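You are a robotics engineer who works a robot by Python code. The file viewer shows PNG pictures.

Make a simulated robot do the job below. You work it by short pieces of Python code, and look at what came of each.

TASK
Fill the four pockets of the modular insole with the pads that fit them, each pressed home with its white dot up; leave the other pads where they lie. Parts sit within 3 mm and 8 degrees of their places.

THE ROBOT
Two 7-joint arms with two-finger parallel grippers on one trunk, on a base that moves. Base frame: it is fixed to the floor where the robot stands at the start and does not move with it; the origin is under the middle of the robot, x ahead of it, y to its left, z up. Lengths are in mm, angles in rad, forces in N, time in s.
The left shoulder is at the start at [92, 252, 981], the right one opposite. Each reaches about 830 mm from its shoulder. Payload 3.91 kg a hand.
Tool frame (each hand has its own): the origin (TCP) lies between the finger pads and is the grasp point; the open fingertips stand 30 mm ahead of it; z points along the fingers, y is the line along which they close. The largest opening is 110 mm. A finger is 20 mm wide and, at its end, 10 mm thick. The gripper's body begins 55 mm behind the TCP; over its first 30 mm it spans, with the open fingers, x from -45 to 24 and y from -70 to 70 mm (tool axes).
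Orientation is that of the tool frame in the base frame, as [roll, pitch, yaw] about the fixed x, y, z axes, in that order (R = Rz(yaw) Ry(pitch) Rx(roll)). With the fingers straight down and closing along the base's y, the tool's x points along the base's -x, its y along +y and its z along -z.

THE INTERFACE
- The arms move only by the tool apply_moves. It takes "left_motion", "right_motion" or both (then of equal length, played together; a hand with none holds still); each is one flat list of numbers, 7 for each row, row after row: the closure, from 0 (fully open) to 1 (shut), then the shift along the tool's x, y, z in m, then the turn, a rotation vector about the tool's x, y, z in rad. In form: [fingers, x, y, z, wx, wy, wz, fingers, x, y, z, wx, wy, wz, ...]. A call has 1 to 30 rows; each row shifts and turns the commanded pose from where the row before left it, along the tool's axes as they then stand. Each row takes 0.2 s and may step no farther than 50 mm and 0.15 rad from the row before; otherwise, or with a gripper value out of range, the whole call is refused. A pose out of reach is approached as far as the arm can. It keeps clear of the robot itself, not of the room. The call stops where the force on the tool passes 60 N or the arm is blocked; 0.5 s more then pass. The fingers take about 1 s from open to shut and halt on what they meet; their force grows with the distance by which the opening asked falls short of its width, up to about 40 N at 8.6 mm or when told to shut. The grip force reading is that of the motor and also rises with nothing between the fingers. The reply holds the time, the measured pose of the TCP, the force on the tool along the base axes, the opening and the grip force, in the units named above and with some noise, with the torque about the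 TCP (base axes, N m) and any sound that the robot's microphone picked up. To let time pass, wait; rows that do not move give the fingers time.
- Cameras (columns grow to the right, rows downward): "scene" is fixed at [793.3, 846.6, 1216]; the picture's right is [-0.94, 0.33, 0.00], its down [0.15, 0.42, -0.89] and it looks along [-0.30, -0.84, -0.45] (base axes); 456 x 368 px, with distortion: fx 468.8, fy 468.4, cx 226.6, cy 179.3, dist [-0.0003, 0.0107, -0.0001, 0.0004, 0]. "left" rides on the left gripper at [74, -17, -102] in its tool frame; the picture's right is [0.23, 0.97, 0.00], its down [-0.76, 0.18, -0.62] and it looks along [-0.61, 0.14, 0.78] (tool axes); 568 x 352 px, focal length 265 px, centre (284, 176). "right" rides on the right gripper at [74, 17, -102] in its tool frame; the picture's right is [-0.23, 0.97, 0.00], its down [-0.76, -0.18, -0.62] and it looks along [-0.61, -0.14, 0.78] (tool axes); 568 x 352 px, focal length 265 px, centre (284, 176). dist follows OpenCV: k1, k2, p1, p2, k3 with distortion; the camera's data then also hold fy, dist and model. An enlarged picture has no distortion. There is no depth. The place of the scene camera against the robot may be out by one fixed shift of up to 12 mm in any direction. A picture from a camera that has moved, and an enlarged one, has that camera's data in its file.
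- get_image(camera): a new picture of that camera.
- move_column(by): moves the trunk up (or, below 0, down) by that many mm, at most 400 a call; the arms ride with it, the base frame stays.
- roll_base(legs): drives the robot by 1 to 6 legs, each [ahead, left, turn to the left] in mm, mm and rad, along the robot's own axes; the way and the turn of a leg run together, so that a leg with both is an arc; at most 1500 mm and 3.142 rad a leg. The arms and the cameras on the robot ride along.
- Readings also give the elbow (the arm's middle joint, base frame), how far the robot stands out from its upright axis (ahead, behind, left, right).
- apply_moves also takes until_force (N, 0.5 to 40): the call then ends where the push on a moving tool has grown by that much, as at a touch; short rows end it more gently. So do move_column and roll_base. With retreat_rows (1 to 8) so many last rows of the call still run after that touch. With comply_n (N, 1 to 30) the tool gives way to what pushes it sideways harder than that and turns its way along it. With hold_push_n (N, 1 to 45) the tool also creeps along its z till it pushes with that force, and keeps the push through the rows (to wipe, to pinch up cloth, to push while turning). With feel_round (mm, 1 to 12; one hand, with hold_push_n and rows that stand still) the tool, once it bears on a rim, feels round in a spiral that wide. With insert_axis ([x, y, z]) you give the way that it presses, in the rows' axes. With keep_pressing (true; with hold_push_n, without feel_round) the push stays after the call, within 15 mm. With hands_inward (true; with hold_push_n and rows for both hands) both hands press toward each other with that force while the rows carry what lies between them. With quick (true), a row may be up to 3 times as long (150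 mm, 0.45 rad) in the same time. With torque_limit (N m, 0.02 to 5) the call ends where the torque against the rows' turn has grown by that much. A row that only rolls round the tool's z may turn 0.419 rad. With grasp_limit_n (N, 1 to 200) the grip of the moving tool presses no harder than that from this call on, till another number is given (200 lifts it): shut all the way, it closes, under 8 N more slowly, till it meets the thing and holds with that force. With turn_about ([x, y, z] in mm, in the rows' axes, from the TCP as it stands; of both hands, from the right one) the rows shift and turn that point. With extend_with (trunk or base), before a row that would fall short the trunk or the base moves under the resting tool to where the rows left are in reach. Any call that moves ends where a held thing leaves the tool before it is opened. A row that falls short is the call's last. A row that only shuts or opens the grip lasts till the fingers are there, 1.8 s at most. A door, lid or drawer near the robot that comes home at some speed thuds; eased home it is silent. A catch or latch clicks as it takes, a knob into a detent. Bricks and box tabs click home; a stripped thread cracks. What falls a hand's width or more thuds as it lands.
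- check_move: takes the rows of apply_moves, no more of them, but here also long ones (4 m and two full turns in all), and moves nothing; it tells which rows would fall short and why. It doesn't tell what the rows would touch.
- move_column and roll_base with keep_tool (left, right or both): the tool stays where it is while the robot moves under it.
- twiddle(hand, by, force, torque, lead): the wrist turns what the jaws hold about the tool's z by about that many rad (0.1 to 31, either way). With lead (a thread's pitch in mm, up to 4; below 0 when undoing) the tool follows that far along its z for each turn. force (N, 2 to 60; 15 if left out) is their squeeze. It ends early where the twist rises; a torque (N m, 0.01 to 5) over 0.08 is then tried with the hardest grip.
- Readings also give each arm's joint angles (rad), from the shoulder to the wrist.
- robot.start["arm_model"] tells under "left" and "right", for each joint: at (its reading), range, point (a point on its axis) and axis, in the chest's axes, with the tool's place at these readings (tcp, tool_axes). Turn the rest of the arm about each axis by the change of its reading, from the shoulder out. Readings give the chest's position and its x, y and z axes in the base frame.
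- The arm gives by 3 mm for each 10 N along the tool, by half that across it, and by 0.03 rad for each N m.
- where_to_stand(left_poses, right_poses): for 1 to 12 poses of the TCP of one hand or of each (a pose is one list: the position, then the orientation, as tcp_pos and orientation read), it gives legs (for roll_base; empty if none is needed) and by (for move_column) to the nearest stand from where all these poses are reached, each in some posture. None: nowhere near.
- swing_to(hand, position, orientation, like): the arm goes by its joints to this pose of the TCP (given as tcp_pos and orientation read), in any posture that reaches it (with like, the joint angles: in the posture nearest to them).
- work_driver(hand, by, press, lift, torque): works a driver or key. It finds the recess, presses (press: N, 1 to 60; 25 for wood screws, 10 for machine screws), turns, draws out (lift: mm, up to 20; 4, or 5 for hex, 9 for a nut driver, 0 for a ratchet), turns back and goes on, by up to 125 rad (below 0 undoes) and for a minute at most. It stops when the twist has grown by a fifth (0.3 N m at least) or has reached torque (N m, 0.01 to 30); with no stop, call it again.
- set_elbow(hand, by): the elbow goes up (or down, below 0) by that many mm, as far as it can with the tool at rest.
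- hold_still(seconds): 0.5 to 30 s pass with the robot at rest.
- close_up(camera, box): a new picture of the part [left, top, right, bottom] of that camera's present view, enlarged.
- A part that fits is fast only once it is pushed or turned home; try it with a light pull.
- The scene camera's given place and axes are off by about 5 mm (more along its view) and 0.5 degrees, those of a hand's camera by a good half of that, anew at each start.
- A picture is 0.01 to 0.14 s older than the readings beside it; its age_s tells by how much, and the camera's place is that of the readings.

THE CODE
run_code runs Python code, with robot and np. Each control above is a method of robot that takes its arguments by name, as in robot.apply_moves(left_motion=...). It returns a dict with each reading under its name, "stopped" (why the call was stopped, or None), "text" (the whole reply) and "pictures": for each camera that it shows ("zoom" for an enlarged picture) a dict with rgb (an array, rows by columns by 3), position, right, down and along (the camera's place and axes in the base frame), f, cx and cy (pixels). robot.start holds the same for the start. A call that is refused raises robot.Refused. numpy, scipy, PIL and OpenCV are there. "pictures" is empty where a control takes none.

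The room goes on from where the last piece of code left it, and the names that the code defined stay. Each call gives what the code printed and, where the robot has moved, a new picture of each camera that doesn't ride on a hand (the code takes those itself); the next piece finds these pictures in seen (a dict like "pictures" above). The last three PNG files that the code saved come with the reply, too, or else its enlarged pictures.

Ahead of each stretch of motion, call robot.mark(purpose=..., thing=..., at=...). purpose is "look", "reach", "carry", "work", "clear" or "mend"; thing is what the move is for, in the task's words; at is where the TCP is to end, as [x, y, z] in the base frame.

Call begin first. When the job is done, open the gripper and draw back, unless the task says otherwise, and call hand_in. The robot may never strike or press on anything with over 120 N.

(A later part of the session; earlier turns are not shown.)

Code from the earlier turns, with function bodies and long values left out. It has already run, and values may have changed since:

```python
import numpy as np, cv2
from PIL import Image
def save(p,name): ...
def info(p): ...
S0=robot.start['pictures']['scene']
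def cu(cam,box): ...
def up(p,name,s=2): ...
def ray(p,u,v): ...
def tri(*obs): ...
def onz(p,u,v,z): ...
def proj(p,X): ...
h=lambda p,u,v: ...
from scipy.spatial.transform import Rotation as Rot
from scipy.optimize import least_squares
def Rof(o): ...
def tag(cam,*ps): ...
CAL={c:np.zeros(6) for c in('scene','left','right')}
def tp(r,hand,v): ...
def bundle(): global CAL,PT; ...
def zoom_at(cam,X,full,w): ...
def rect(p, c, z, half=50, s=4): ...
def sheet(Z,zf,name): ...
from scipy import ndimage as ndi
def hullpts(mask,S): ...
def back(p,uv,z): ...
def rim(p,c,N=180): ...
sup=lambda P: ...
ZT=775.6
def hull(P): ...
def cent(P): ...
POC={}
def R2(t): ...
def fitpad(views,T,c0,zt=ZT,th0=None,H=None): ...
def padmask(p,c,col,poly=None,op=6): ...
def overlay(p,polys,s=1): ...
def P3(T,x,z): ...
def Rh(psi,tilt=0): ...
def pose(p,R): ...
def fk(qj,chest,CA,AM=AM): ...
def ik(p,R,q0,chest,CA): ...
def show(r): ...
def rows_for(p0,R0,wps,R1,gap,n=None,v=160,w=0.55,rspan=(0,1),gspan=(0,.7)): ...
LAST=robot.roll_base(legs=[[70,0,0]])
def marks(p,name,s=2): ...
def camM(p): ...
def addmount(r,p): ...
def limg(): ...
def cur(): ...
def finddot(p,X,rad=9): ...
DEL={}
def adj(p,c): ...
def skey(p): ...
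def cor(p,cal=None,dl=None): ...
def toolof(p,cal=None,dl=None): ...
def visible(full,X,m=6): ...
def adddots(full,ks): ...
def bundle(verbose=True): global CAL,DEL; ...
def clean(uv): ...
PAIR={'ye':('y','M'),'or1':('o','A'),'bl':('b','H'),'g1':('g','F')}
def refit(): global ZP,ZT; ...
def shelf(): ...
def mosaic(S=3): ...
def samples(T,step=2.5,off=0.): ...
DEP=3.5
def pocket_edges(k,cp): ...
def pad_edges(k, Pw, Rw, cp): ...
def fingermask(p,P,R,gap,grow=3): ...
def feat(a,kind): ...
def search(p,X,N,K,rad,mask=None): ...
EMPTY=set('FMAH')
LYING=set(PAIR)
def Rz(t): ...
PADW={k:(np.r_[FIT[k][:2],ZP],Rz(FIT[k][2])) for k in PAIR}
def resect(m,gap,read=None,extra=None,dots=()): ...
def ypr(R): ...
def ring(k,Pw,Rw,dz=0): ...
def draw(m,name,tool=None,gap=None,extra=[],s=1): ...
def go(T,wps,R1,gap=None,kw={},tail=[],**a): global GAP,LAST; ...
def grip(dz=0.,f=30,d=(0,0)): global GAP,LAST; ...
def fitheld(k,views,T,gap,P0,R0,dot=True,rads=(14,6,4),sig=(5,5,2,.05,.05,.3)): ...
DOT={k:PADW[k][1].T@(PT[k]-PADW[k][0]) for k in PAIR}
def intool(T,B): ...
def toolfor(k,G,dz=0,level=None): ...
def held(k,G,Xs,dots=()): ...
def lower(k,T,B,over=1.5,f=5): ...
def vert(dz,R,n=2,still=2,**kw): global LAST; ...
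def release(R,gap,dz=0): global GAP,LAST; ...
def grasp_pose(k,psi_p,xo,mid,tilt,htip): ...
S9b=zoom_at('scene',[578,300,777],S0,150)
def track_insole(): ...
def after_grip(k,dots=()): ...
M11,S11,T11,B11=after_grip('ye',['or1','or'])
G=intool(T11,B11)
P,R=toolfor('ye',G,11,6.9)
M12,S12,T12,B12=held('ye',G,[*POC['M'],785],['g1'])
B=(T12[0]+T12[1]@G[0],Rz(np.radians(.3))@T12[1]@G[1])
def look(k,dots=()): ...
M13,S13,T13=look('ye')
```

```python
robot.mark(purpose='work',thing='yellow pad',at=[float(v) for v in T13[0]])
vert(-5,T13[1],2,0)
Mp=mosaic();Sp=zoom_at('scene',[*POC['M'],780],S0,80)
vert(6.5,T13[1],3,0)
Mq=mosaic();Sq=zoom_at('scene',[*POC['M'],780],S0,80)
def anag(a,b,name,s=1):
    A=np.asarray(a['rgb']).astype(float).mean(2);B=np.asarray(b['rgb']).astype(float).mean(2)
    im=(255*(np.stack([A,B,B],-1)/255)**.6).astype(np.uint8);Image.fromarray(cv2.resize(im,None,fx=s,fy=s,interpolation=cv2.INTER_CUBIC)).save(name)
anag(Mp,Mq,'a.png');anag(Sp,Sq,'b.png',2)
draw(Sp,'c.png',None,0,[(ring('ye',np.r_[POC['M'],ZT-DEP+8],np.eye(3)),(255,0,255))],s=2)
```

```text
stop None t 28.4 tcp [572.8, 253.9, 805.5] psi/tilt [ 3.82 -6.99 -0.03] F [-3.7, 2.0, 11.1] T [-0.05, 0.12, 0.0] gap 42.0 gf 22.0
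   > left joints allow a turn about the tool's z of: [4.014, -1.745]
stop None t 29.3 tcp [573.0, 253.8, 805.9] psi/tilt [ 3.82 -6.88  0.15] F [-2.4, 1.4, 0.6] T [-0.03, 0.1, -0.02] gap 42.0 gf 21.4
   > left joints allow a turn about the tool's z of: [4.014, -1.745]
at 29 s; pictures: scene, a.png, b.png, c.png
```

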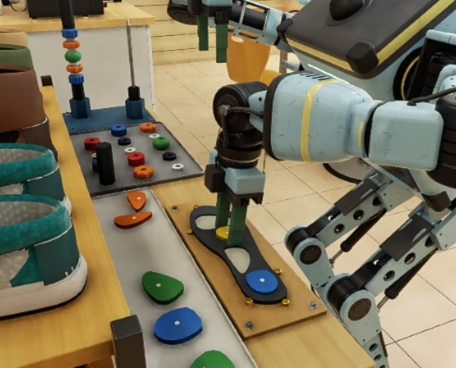

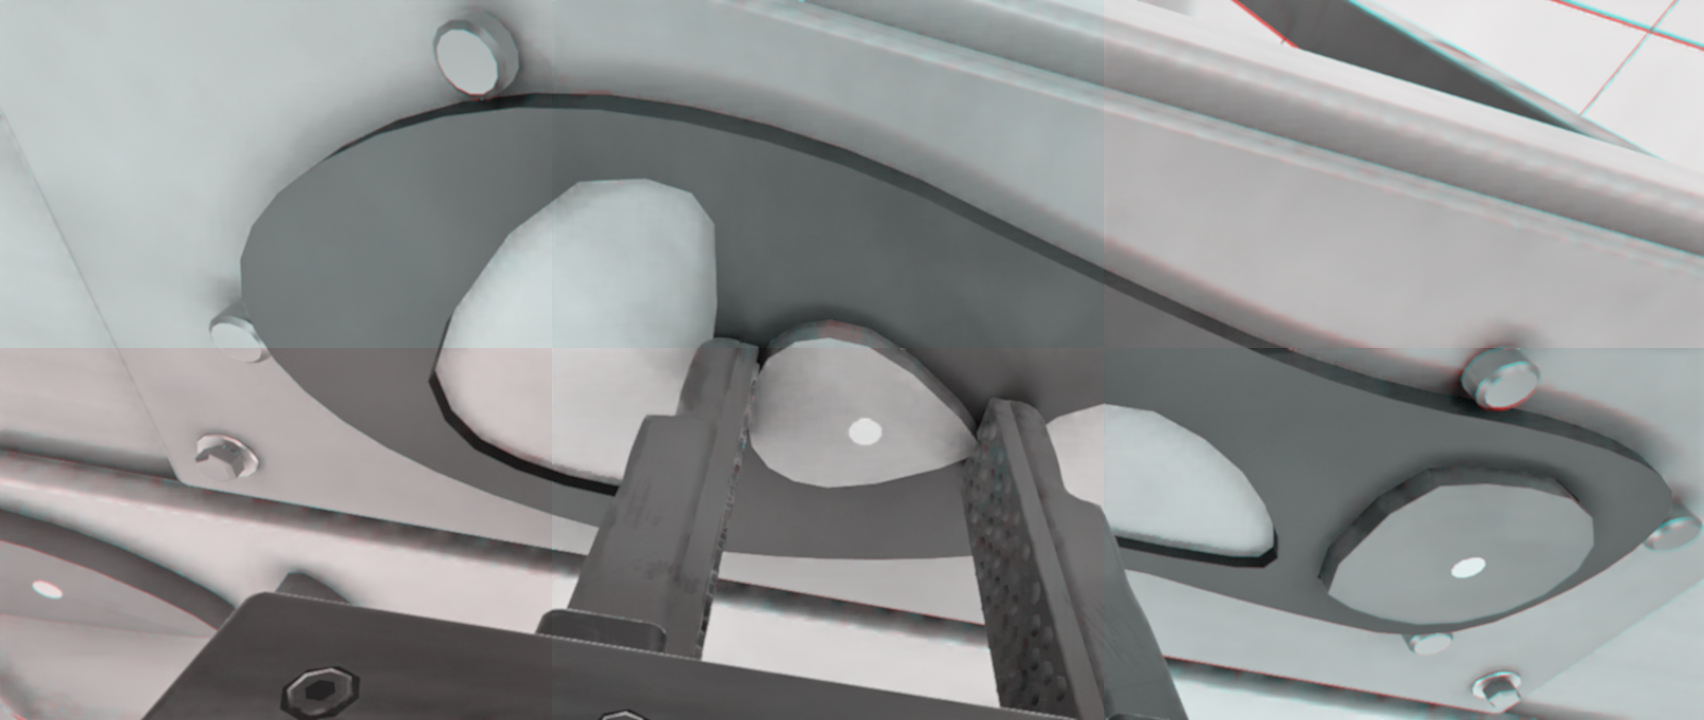

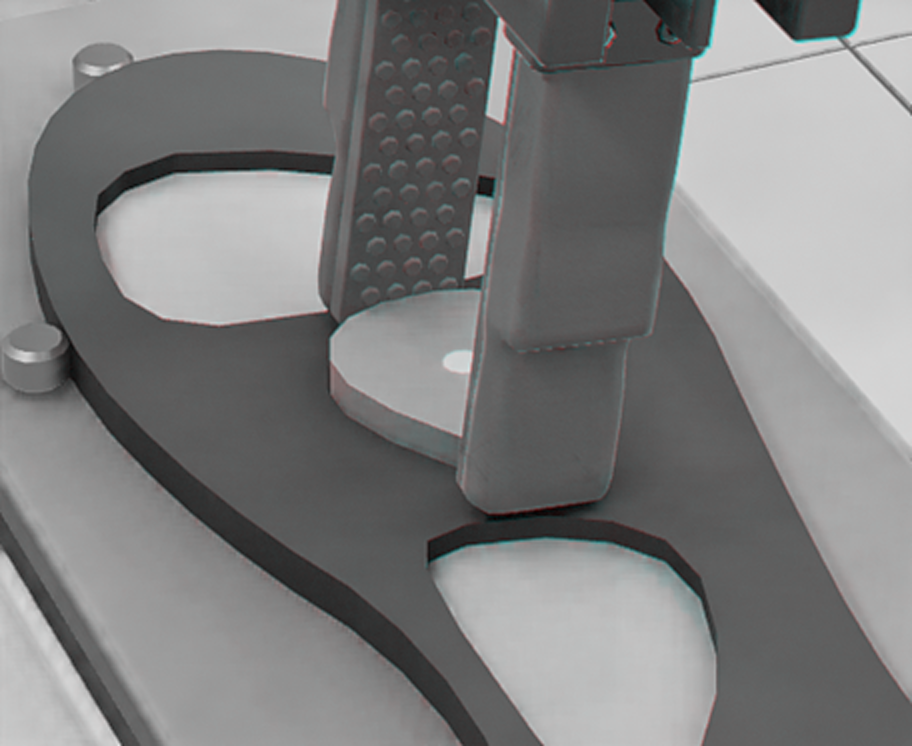

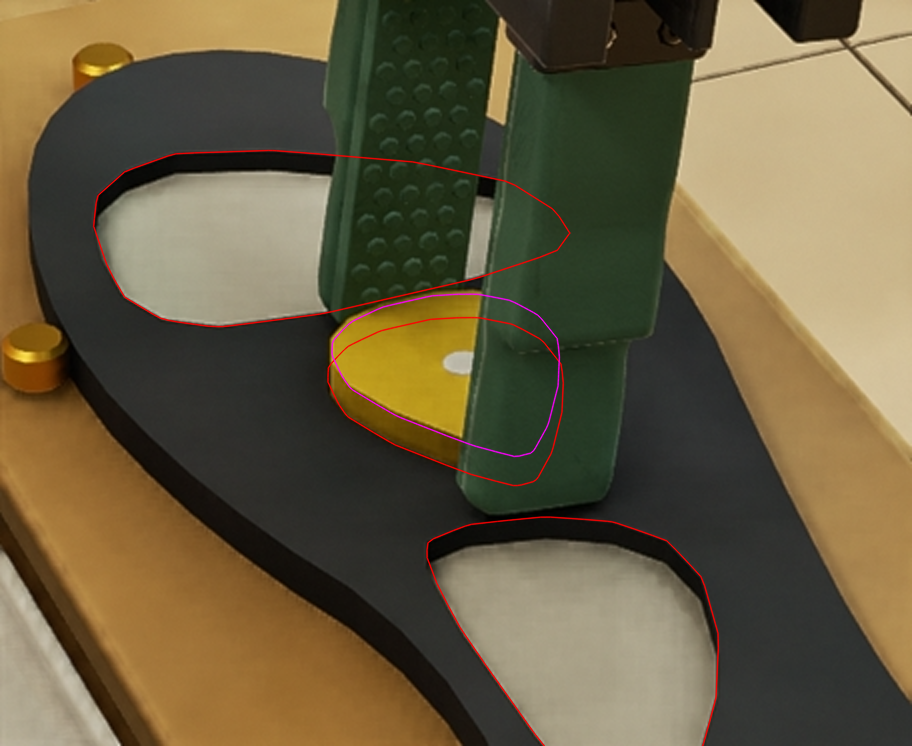

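```python
vert(1.5,T13[1],1,0)
Mq=mosaic();Sq=zoom_at('scene',[*POC['M'],780],S0,80)
anag(Mp,Mq,'a.png');anag(Sp,Sq,'b.png',2)
Sh=zoom_at('scene',[*POC['H'],780],S0,80)
Xb=np.r_[POC['H'],ZT-DEP+8]+DOT['bl'];Xy=np.r_[POC['M'],ZT-DEP+8]+DOT['ye']
print(tri((cor(M13),*finddot(M13,Xb)),(cor(S9b),*finddot(S9b,Xb)))[0]-Xb)
print(tri((cor(M13),*finddot(M13,Xy)),(cor(S13),462/2,362.5/2))[0]-Xy)
```

```text
stop None t 29.7 tcp [573.4, 254.7, 809.0] psi/tilt [ 3.7  -6.76  0.26] F [-2.5, 1.3, -1.8] T [0.01, 0.13, -0.04] gap 42.0 gf 21.5
   > left joints allow a turn about the tool's z of: [4.014, -1.745]
[ 0.12 -0.06  0.64]
[ 0.4  -0.16  0.59]
at 30 s; pictures: scene, a.png, b.png
```

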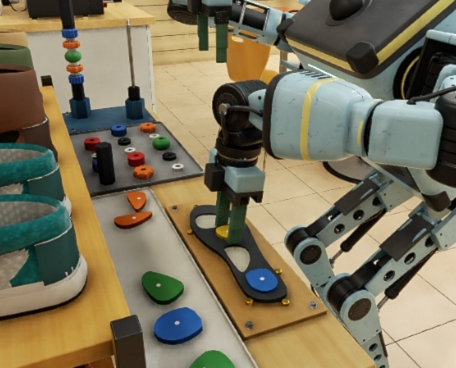

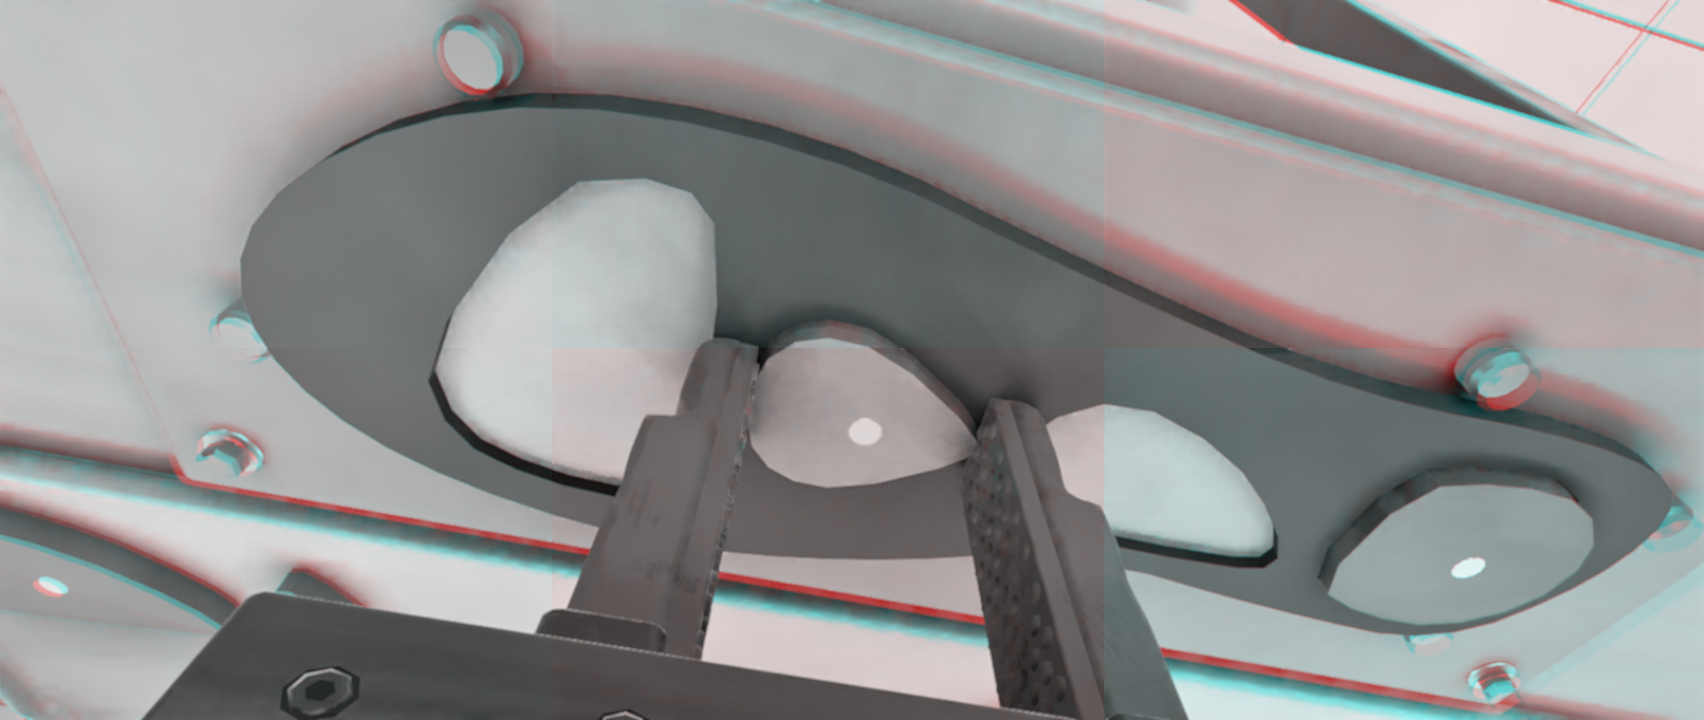

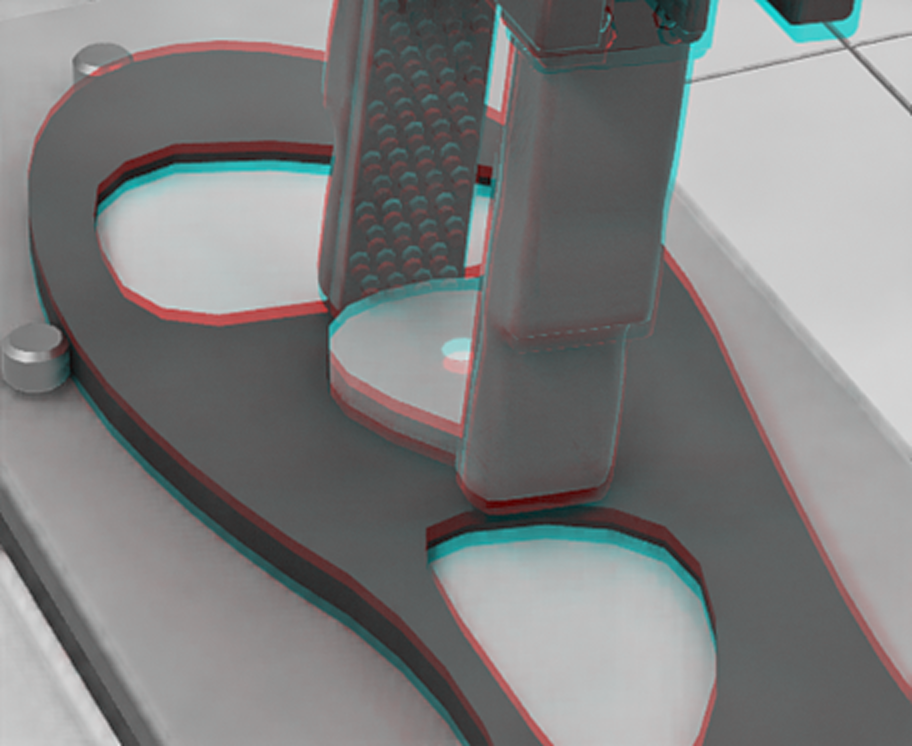

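```python
DEP=3.0
PG,RG_=grasp_pose('g1',-90,-6,-3.1,0,3.9);print(PG,ypr(RG_))
robot.mark(purpose='clear',thing='yellow pad',at=[574,254,832])
release(T13[1],53,-2.8)
EMPTY.discard('M')
robot.mark(purpose='reach',thing='green forefoot pad',at=[float(v) for v in PG])
go(T13,[T13[0]+[1,1,20],[645,295,842],PG+[0,0,20]],RG_,gap=81,rspan=(.12,.9),gspan=(.25,.75))
track_insole()
M14=mosaic();T14=resect(M14,81,dots=['g1','BL']);draw(M14,'a.png',T14,81.5)
S14=zoom_at('scene',[705,337,790],S0,110);draw(S14,'b.png',T14,81.5,s=2)
```

```text
[703.2  330.35 800.93] [41.54  0.    0.  ]
stop None t 30.4 tcp [574.0, 254.2, 806.9] psi/tilt [ 3.7  -6.88  0.26] F [-0.1, 0.2, -0.2] T [-0.01, 0.0, 0.01] gap 53.0 gf 0.1
   > left joints allow a turn about the tool's z of: [4.014, -1.745]
9 rows
stop None t 32.6 tcp [705.3, 332.2, 817.8] psi/tilt [41.69 -0.11  0.32] F [-0.6, 0.0, -0.7] T [0.0, 0.0, -0.01] gap 80.9 gf 0.0
   > left joints allow a turn about the tool's z of: [4.189, -1.745]
insole moved [-0.09  0.11] -0.10230133380388418 129 0.19232611260414167
resect n 92 2 med 0.40 {'near': -0.14, 'g': 0.21, 'far': -0.05} d [-0.44  0.21 -3.83] [-0.   -0.04 -0.1 ] 
 tool [704.68 329.74 821.31] [41.64 -0.15  0.34]
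at 33 s; pictures: scene, a.png, b.png
```

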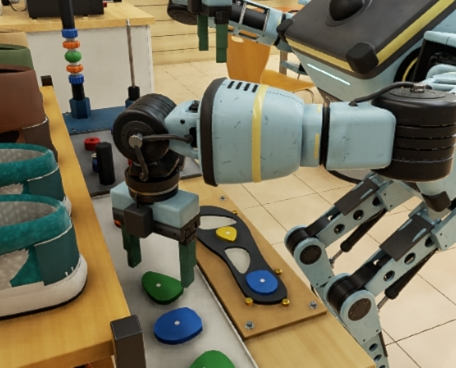

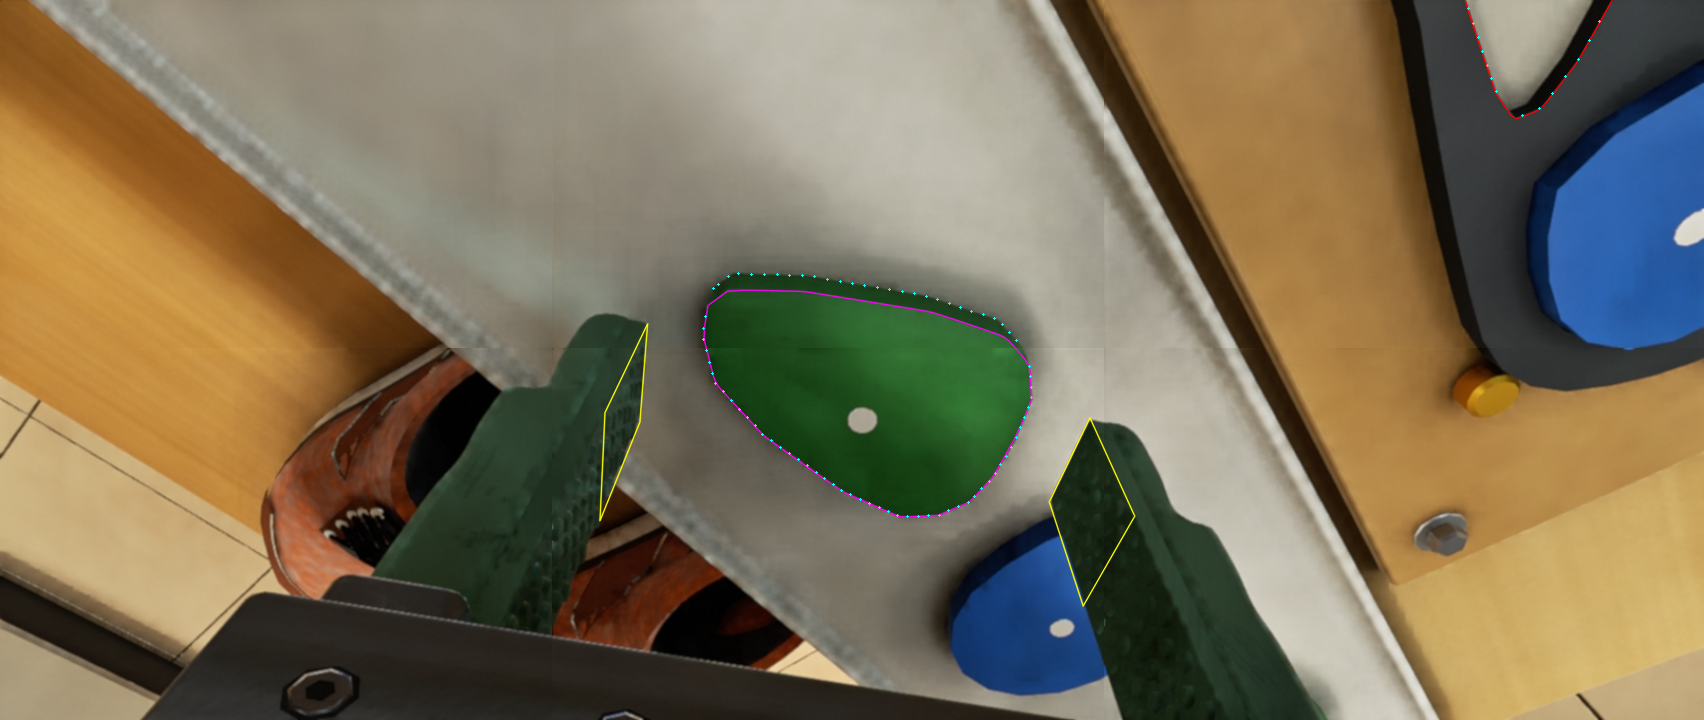

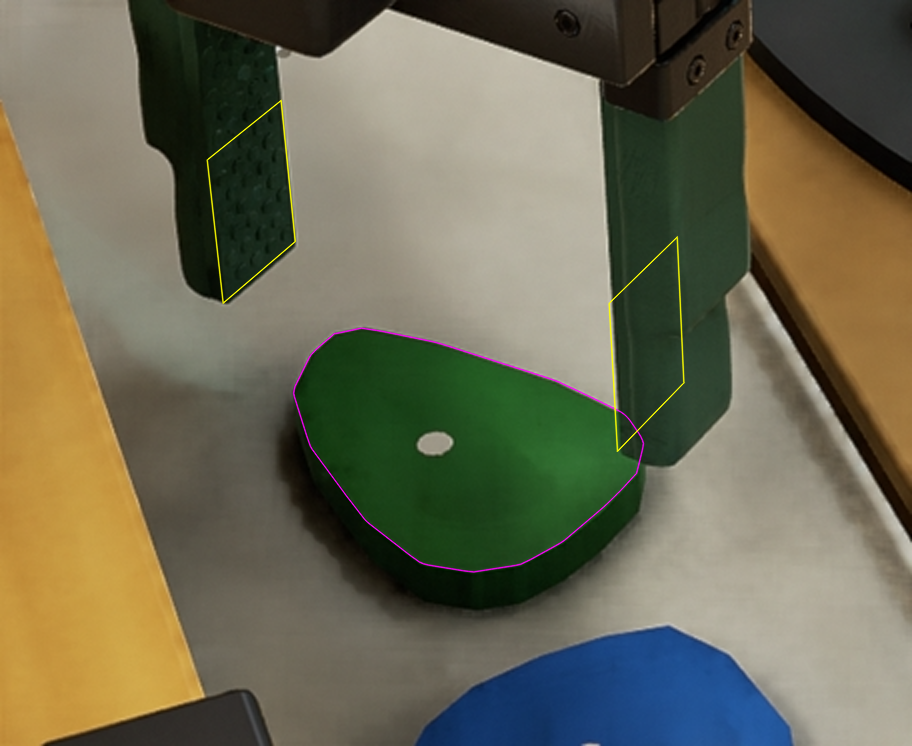

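```python
go(T14,[PG+[0,0,9],PG+[0,0,-.4]],RG_,n=5)
M15=mosaic();T15=resect(M15,81,dots=['g1','BL']);print(T15[0]-PG)
if np.abs(T15[0]-PG).max()<1.6:
    grip(max(0,float(T15[0][2]-PG[2])),28)
    M16=mosaic();LYING.discard('g1');g=LAST['left_finger_gap'];DEL[skey(M16)]=np.zeros(6)
    # the hand stands as before: take over the camera pose found just now
    q=cor(M15);Mm=camM(M16);DEL[skey(M16)]=np.r_[Mm.T@(q['position']-M16['position']),Rot.from_matrix(Mm.T@camM(q)).as_rotvec()]-CAL['left']
    T16=toolof(M16);S16=zoom_at('scene',[705,337,780],S0,90);B16=fitheld('g1',[M16,S16],T16,g,*PADW['g1'])
    e=[(ring('g1',*B16),(255,0,255))];draw(M16,'a.png',T16,g,e);draw(S16,'b.png',T16,g,e,s=2)
```

```text
5 rows
stop None t 33.8 tcp [701.5, 330.0, 798.5] psi/tilt [41.63  0.23  0.09] F [-0.3, 1.1, 0.1] T [-0.02, 0.01, -0.02] gap 80.9 gf 0.1
   > left joints allow a turn about the tool's z of: [4.189, -1.745]
resect n 94 2 med 0.33 {'near': -0.19, 'g': 0.11, 'far': 0.11} d [ 0.14 -0.22 -4.26] [ 0.07 -0.03 -0.03] 
 tool [702.32 328.64 800.94] [41.6   0.12  0.03]
[-0.88 -1.71  0.01]
at 34 s; pictures: scene, 243_zoom.png, 244_zoom.png, 245_zoom.png
```

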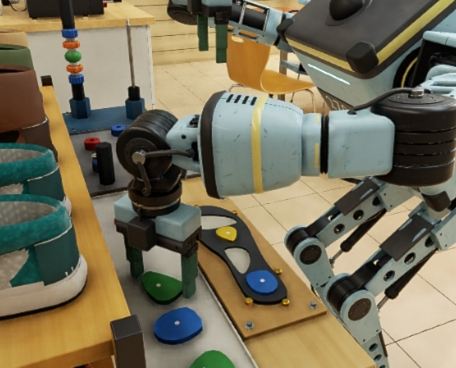

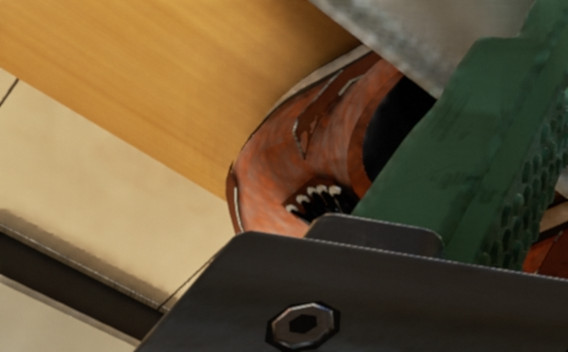

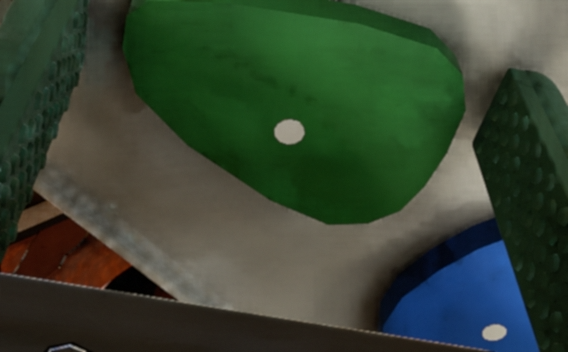

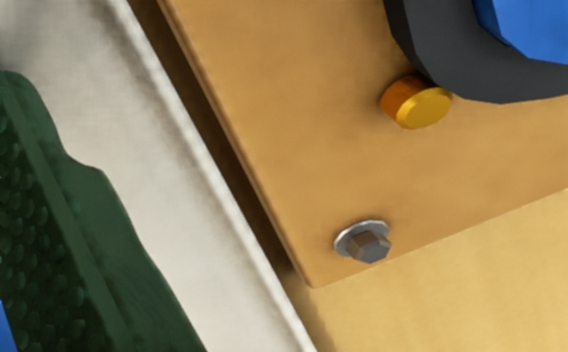

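```python
grip(0,28)
def after_grip2(k,Mprev,w=90):
    m=mosaic();LYING.discard(k);g=LAST['left_finger_gap']
    q=cor(Mprev);Mm=camM(m);DEL[skey(m)]=np.r_[Mm.T@(q['position']-m['position']),Rot.from_matrix(Mm.T@camM(q)).as_rotvec()]-CAL['left']
    T=toolof(m);s=zoom_at('scene',PADW[k][0]+[0,0,5],S0,w);B=fitheld(k,[m,s],T,g,*PADW[k])
    e=[(ring(k,*B),(255,0,255))];draw(m,'a.png',T,g,e);draw(s,'b.png',T,g,e,s=2);return m,s,T,B
M16,S16,T16,B16=after_grip2('g1',M15)
```

```text
stop None t 34.9 tcp [701.4, 330.1, 798.7] psi/tilt [41.63  0.23  0.09] F [-0.3, -0.2, -0.4] T [0.01, -0.01, 0.0] gap 67.3 gf 25.2
   > left joints allow a turn about the tool's z of: [4.189, -1.745]
pad g1 [705.98 336.   774.98] [131.22   0.3    0.22] n [(65, True), (53, True)] med 0.31
  in tool [-7.68  3.07 25.95] [89.62  0.33  0.1 ]
at 35 s; pictures: scene, a.png, b.png
```

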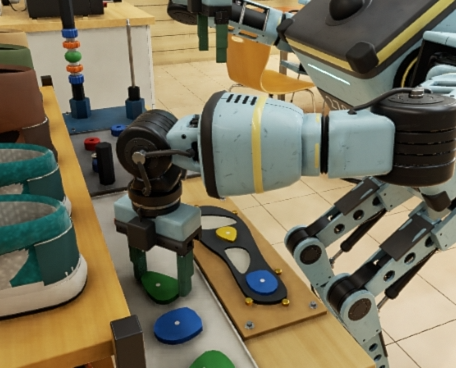

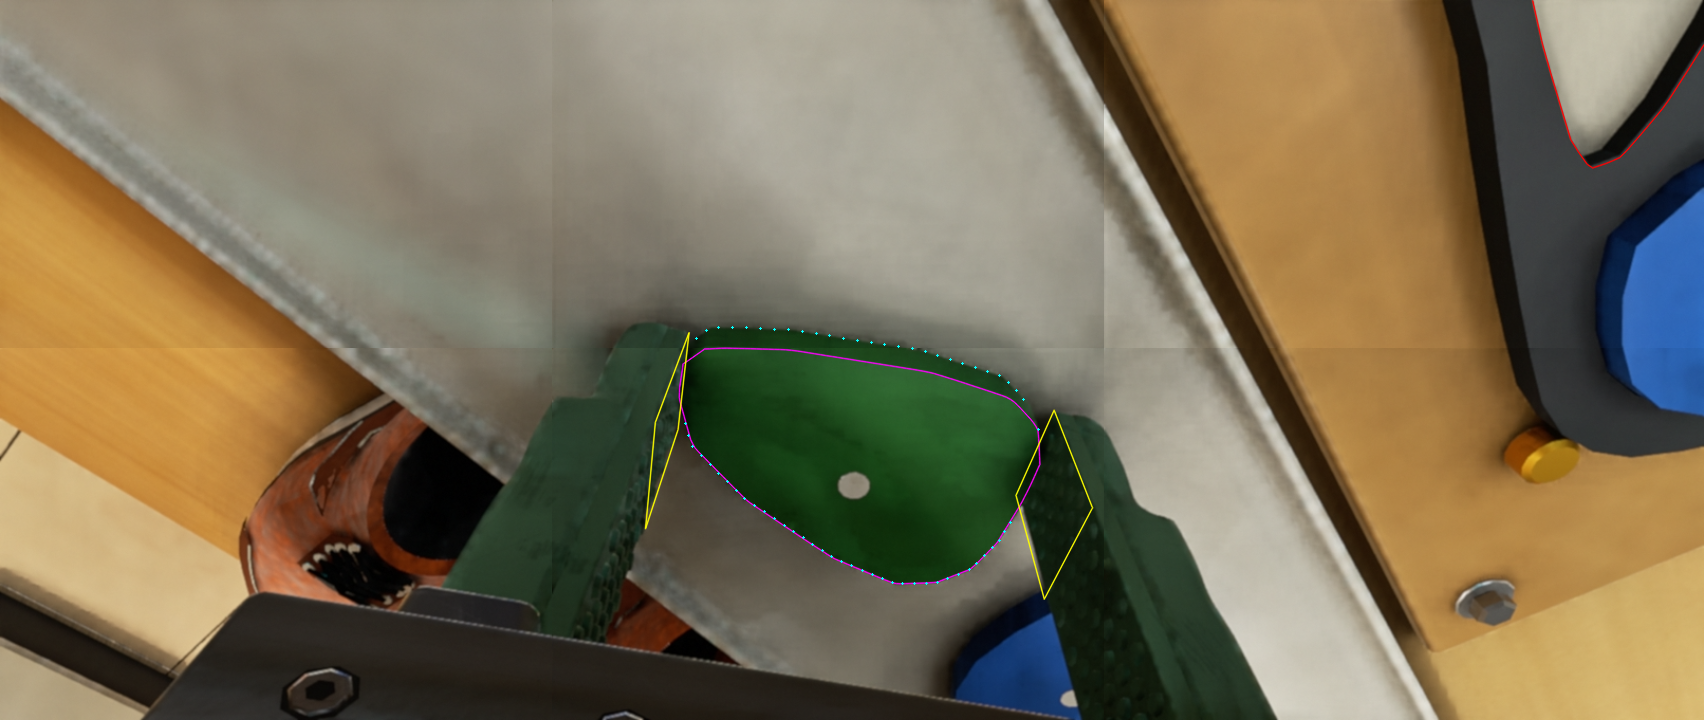

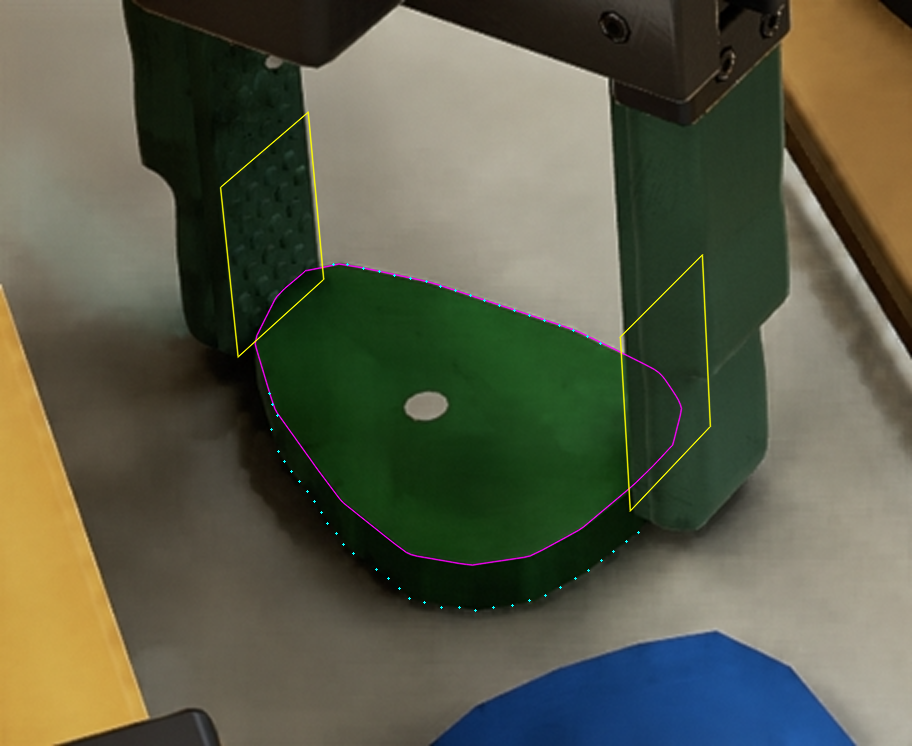

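```python
def seat_dot(k):
    X=np.r_[POC[PAIR[k][1]],ZT-2.9+8]+DOT[k];s=zoom_at('scene',X,S0,76);c=finddot(s,X)
    PT[k]=onz(cor(s),*c,X[2]) if c else X;print('dot',k,c is not None,PT[k]-X)
seat_dot('ye');seat_dot('bl')
G=intool(T16,B16);P,R=toolfor('g1',G,11,0);print(P,ypr(R))
robot.mark(purpose='carry',thing='green forefoot pad',at=[float(v) for v in toolfor('g1',G,0,0)[0]])
go(T16,[T16[0]+[-3,-1,22],[640,265,850],P+[3,2,18],P],R,rspan=(.07,.93),w=.65)
M17,S17,T17,B17=held('g1',G,[*POC['F'],785],['ye','or','or1'])
```

```text
dot ye True [0.17 0.04 0.  ]
dot bl True [ 0.05 -0.16  0.  ]
[579.96 211.05 818.85] [-89.62   0.     0.  ]
21 rows
stop None t 39.4 tcp [580.0, 212.6, 815.0] psi/tilt [-89.76   0.06   0.03] F [-0.2, -0.2, 0.5] T [-0.02, -0.01, 0.01] gap 67.3 gf 25.3
   > left joints allow a turn about the tool's z of: [2.443, -3.491]
numpy/_core/fromnumeric.py:3860: RuntimeWarning: Mean of empty slice.
  return _methods._mean(a, axis=axis, dtype=dtype,
numpy/_core/_methods.py:144: RuntimeWarning: invalid value encountered in scalar divide
  ret = ret.dtype.type(ret / rcount)
resect n 0 1 med nan {} d [0.34 0.59 0.22] [-0.  0.  0.] 
 tool [580.06 213.19 815.58] [-89.92   0.04   0.1 ]
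pad g1 [583.04 206.84 792.05] [-1.42  1.39  1.  ] n [(63, True), (51, True)] med 0.66
  in tool [-6.37  2.93 23.52] [88.5   1.49  0.96]
  off pocket [-0.04  3.46 10.15]
at 39 s; pictures: scene, a.png, b.png
```

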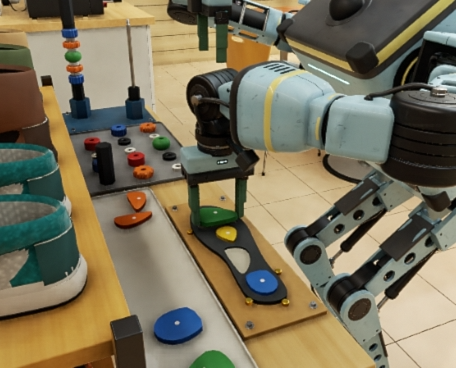

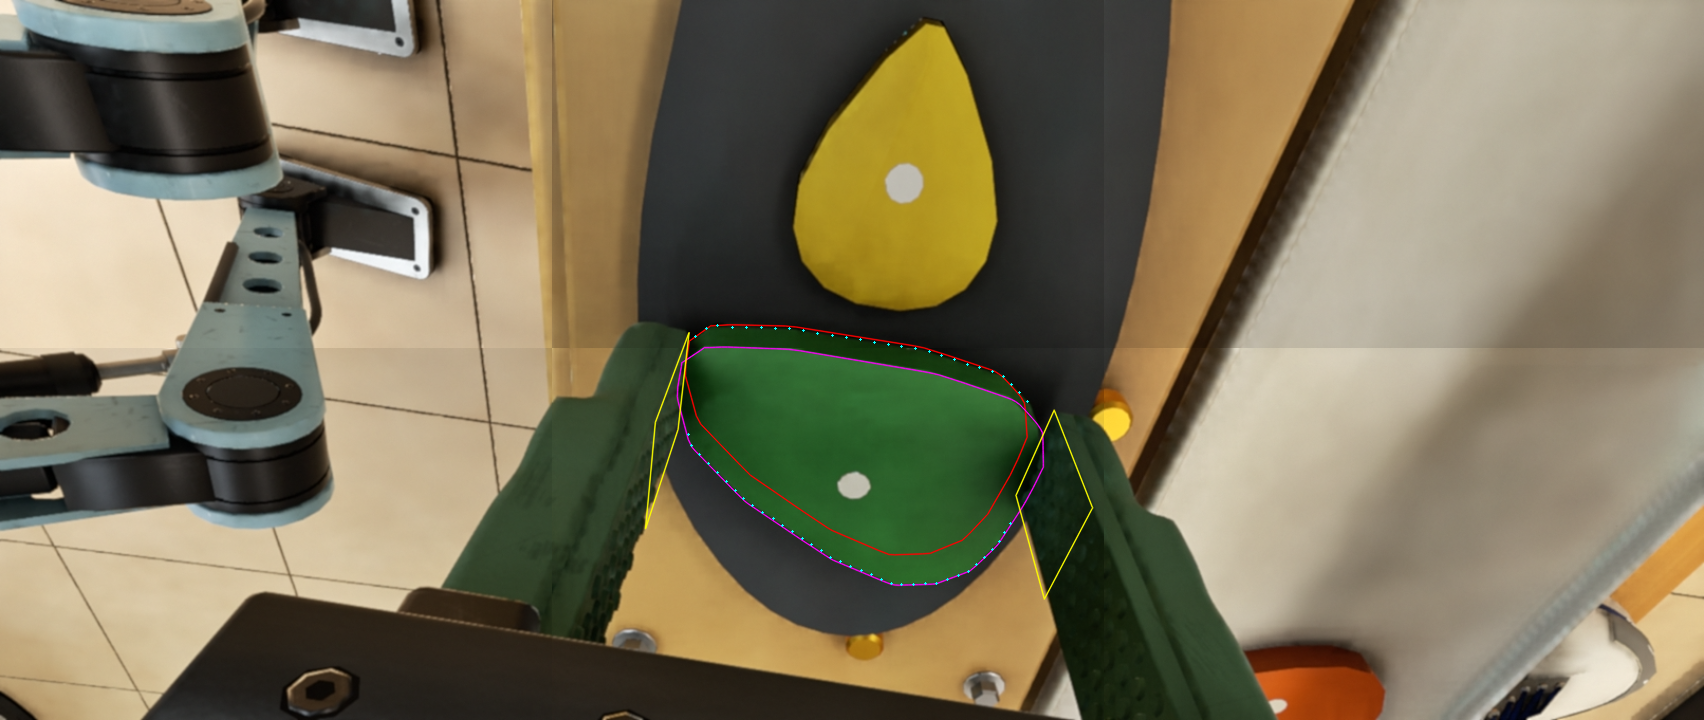

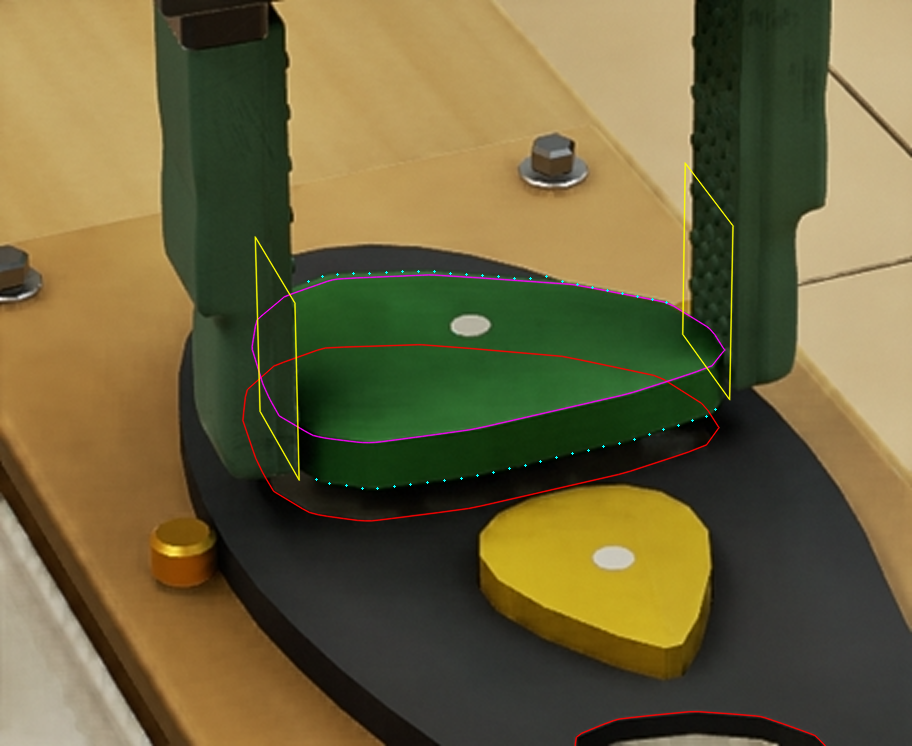

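```python
def joint(k,G,m,s,pts):
    key=skey(m);g=LAST['left_finger_gap'];mean=np.array([.5,.7,-2.5,0,0,0]);DEL[key]=mean.copy();qs=cor(s)
    for rad in (12,5,4):
        T=toolof(m);Pw,Rw=T[0]+T[1]@G[0],T[1]@G[1];X,N,K=pad_edges(k,Pw,Rw,qs['position']);mask=fingermask(s,*T,g,6)
        uv,n,ok=search(s,X,N,K,rad,mask);Y=(X[ok]-Pw)@Rw;c=finddot(s,Pw+Rw@DOT[k]);s['dbg']=uv[ok]
        if c and ndi.binary_dilation(mask,iterations=5)[int(c[1]),int(c[0])]: c=None
        def res(x):
            q=cor(m,None,{key:x});T=toolof(m,None,{key:x});Pw,Rw=T[0]+T[1]@G[0],T[1]@G[1]
            r=[(proj(q,a)-b)/w for a,b,w in pts]+([(proj(qs,Pw+Rw@DOT[k])-c)/.3] if c else [])+[np.sum((proj(qs,Y@Rw.T+Pw)-uv[ok])*n[ok],1)/1.5,(x-mean)/np.array([1.5]*3+[.001]*3)]
            return np.concatenate(r)
        r=least_squares(res,DEL[key],loss='soft_l1',x_scale=[1,1,1,.003,.003,.003]);DEL[key]=r.x
    T=toolof(m);B=(T[0]+T[1]@G[0],T[1]@G[1]);print('res',r.fun[:2*len(pts)+2],c is not None,ok.sum(),r.x,'\ntool',T[0],ypr(T[1]),'off',B[0]-np.r_[POC[PAIR[k][1]],ZT-DEP+8],Rot.from_matrix(B[1]).as_euler('ZYX',degrees=True))
    e=[(ring(k,*B),(255,0,255))];draw(m,'a.png',T,g,e);draw(s,'b.png',T,g,e,s=2);return T,B
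T17,B17=joint('g1',G,M17,S17,[(PT['ye'],np.array(finddot(M17,PT['ye'])),.6),(PT['p2'],np.array([1112.5,423.5]),1.5)])
```

```text
res [ 0.49  0.4  -1.21 -1.97 -0.01  0.47] True 52 [ 0.21  1.45 -1.96 -0.   -0.   -0.  ] 
tool [579.73 213.78 817.84] [-89.92   0.02   0.08] off [-0.24  2.72  9.99] [-0.3   0.25  0.12]
at 39 s; pictures: a.png, b.png
```

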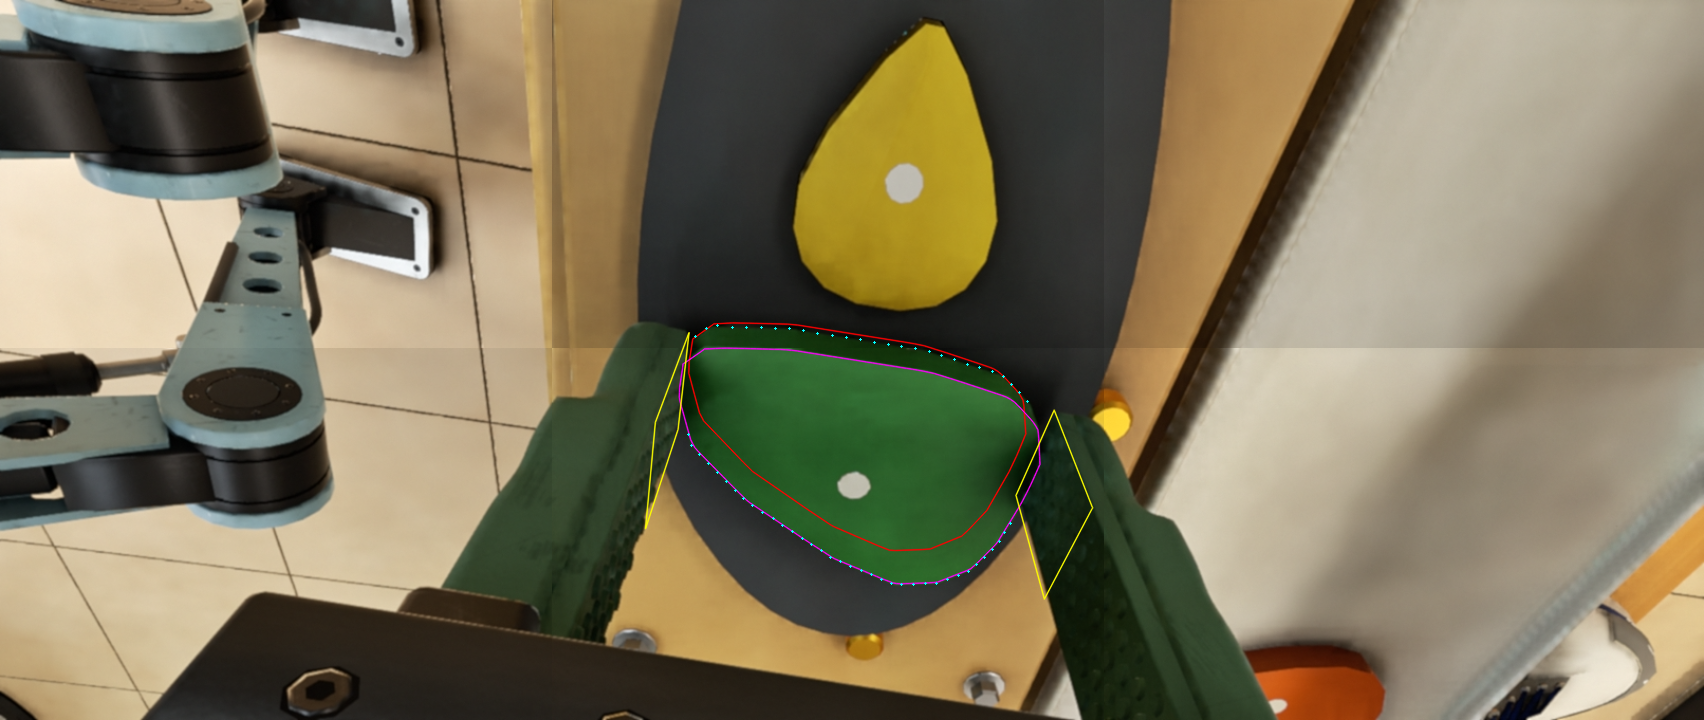

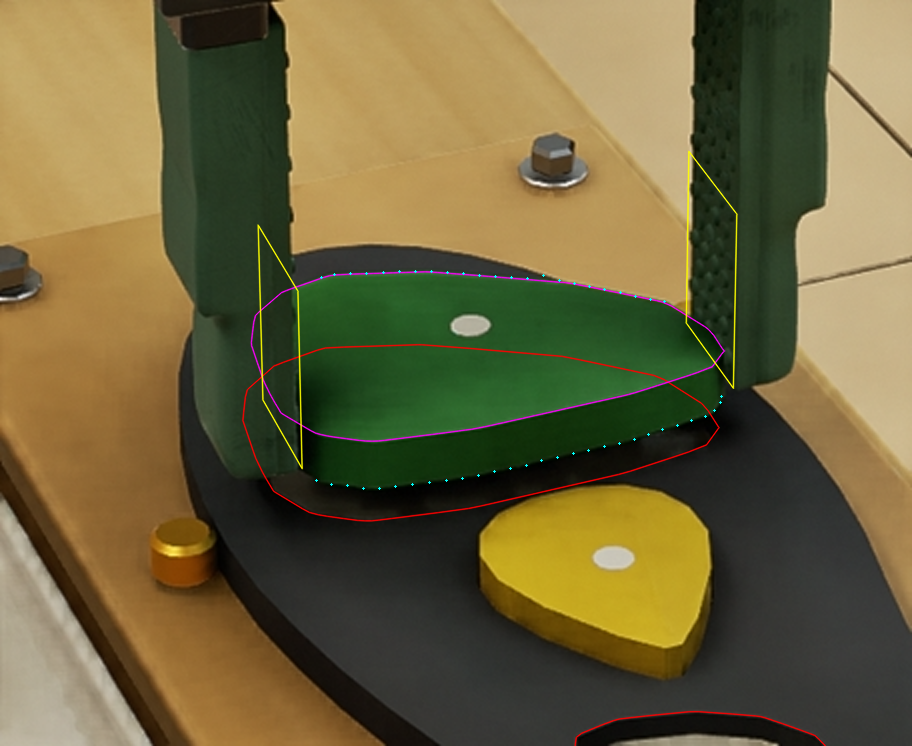

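```python
def approach(k,T,B,hh=5):
    tgt=np.r_[POC[PAIR[k][1]],ZT-DEP+8+hh];yaw=Rot.from_matrix(B[1]).as_euler('ZYX')[0];Rr=Rz(-yaw)
    return go(T,[tgt+Rr@(T[0]-B[0])],Rr@T[1],n=2)
approach('g1',T17,B17)
M18=mosaic();S18=zoom_at('scene',[*POC['F'],785],S0,80);DEL[skey(M18)]=np.array([.5,.7,-2.5,0,0,0])
T18,B18=joint('g1',G,M18,S18,[(PT['ye'],np.array(finddot(M18,PT['ye'])),.6)])
```

```text
2 rows
stop None t 40.3 tcp [580.5, 211.3, 810.1] psi/tilt [-89.64   0.06   0.03] F [0.4, -0.4, -0.1] T [-0.01, 0.0, 0.01] gap 67.3 gf 24.9
   > left joints allow a turn about the tool's z of: [2.443, -3.491]
res [ 0.4   0.44 -0.07  0.57] True 52 [-0.2   2.14 -3.15 -0.   -0.    0.  ] 
tool [580.66 211.21 813.62] [-89.83   0.07   0.05] off [0.69 0.18 5.76] [-0.21  0.27  0.17]
at 40 s; pictures: scene, a.png, b.png
```

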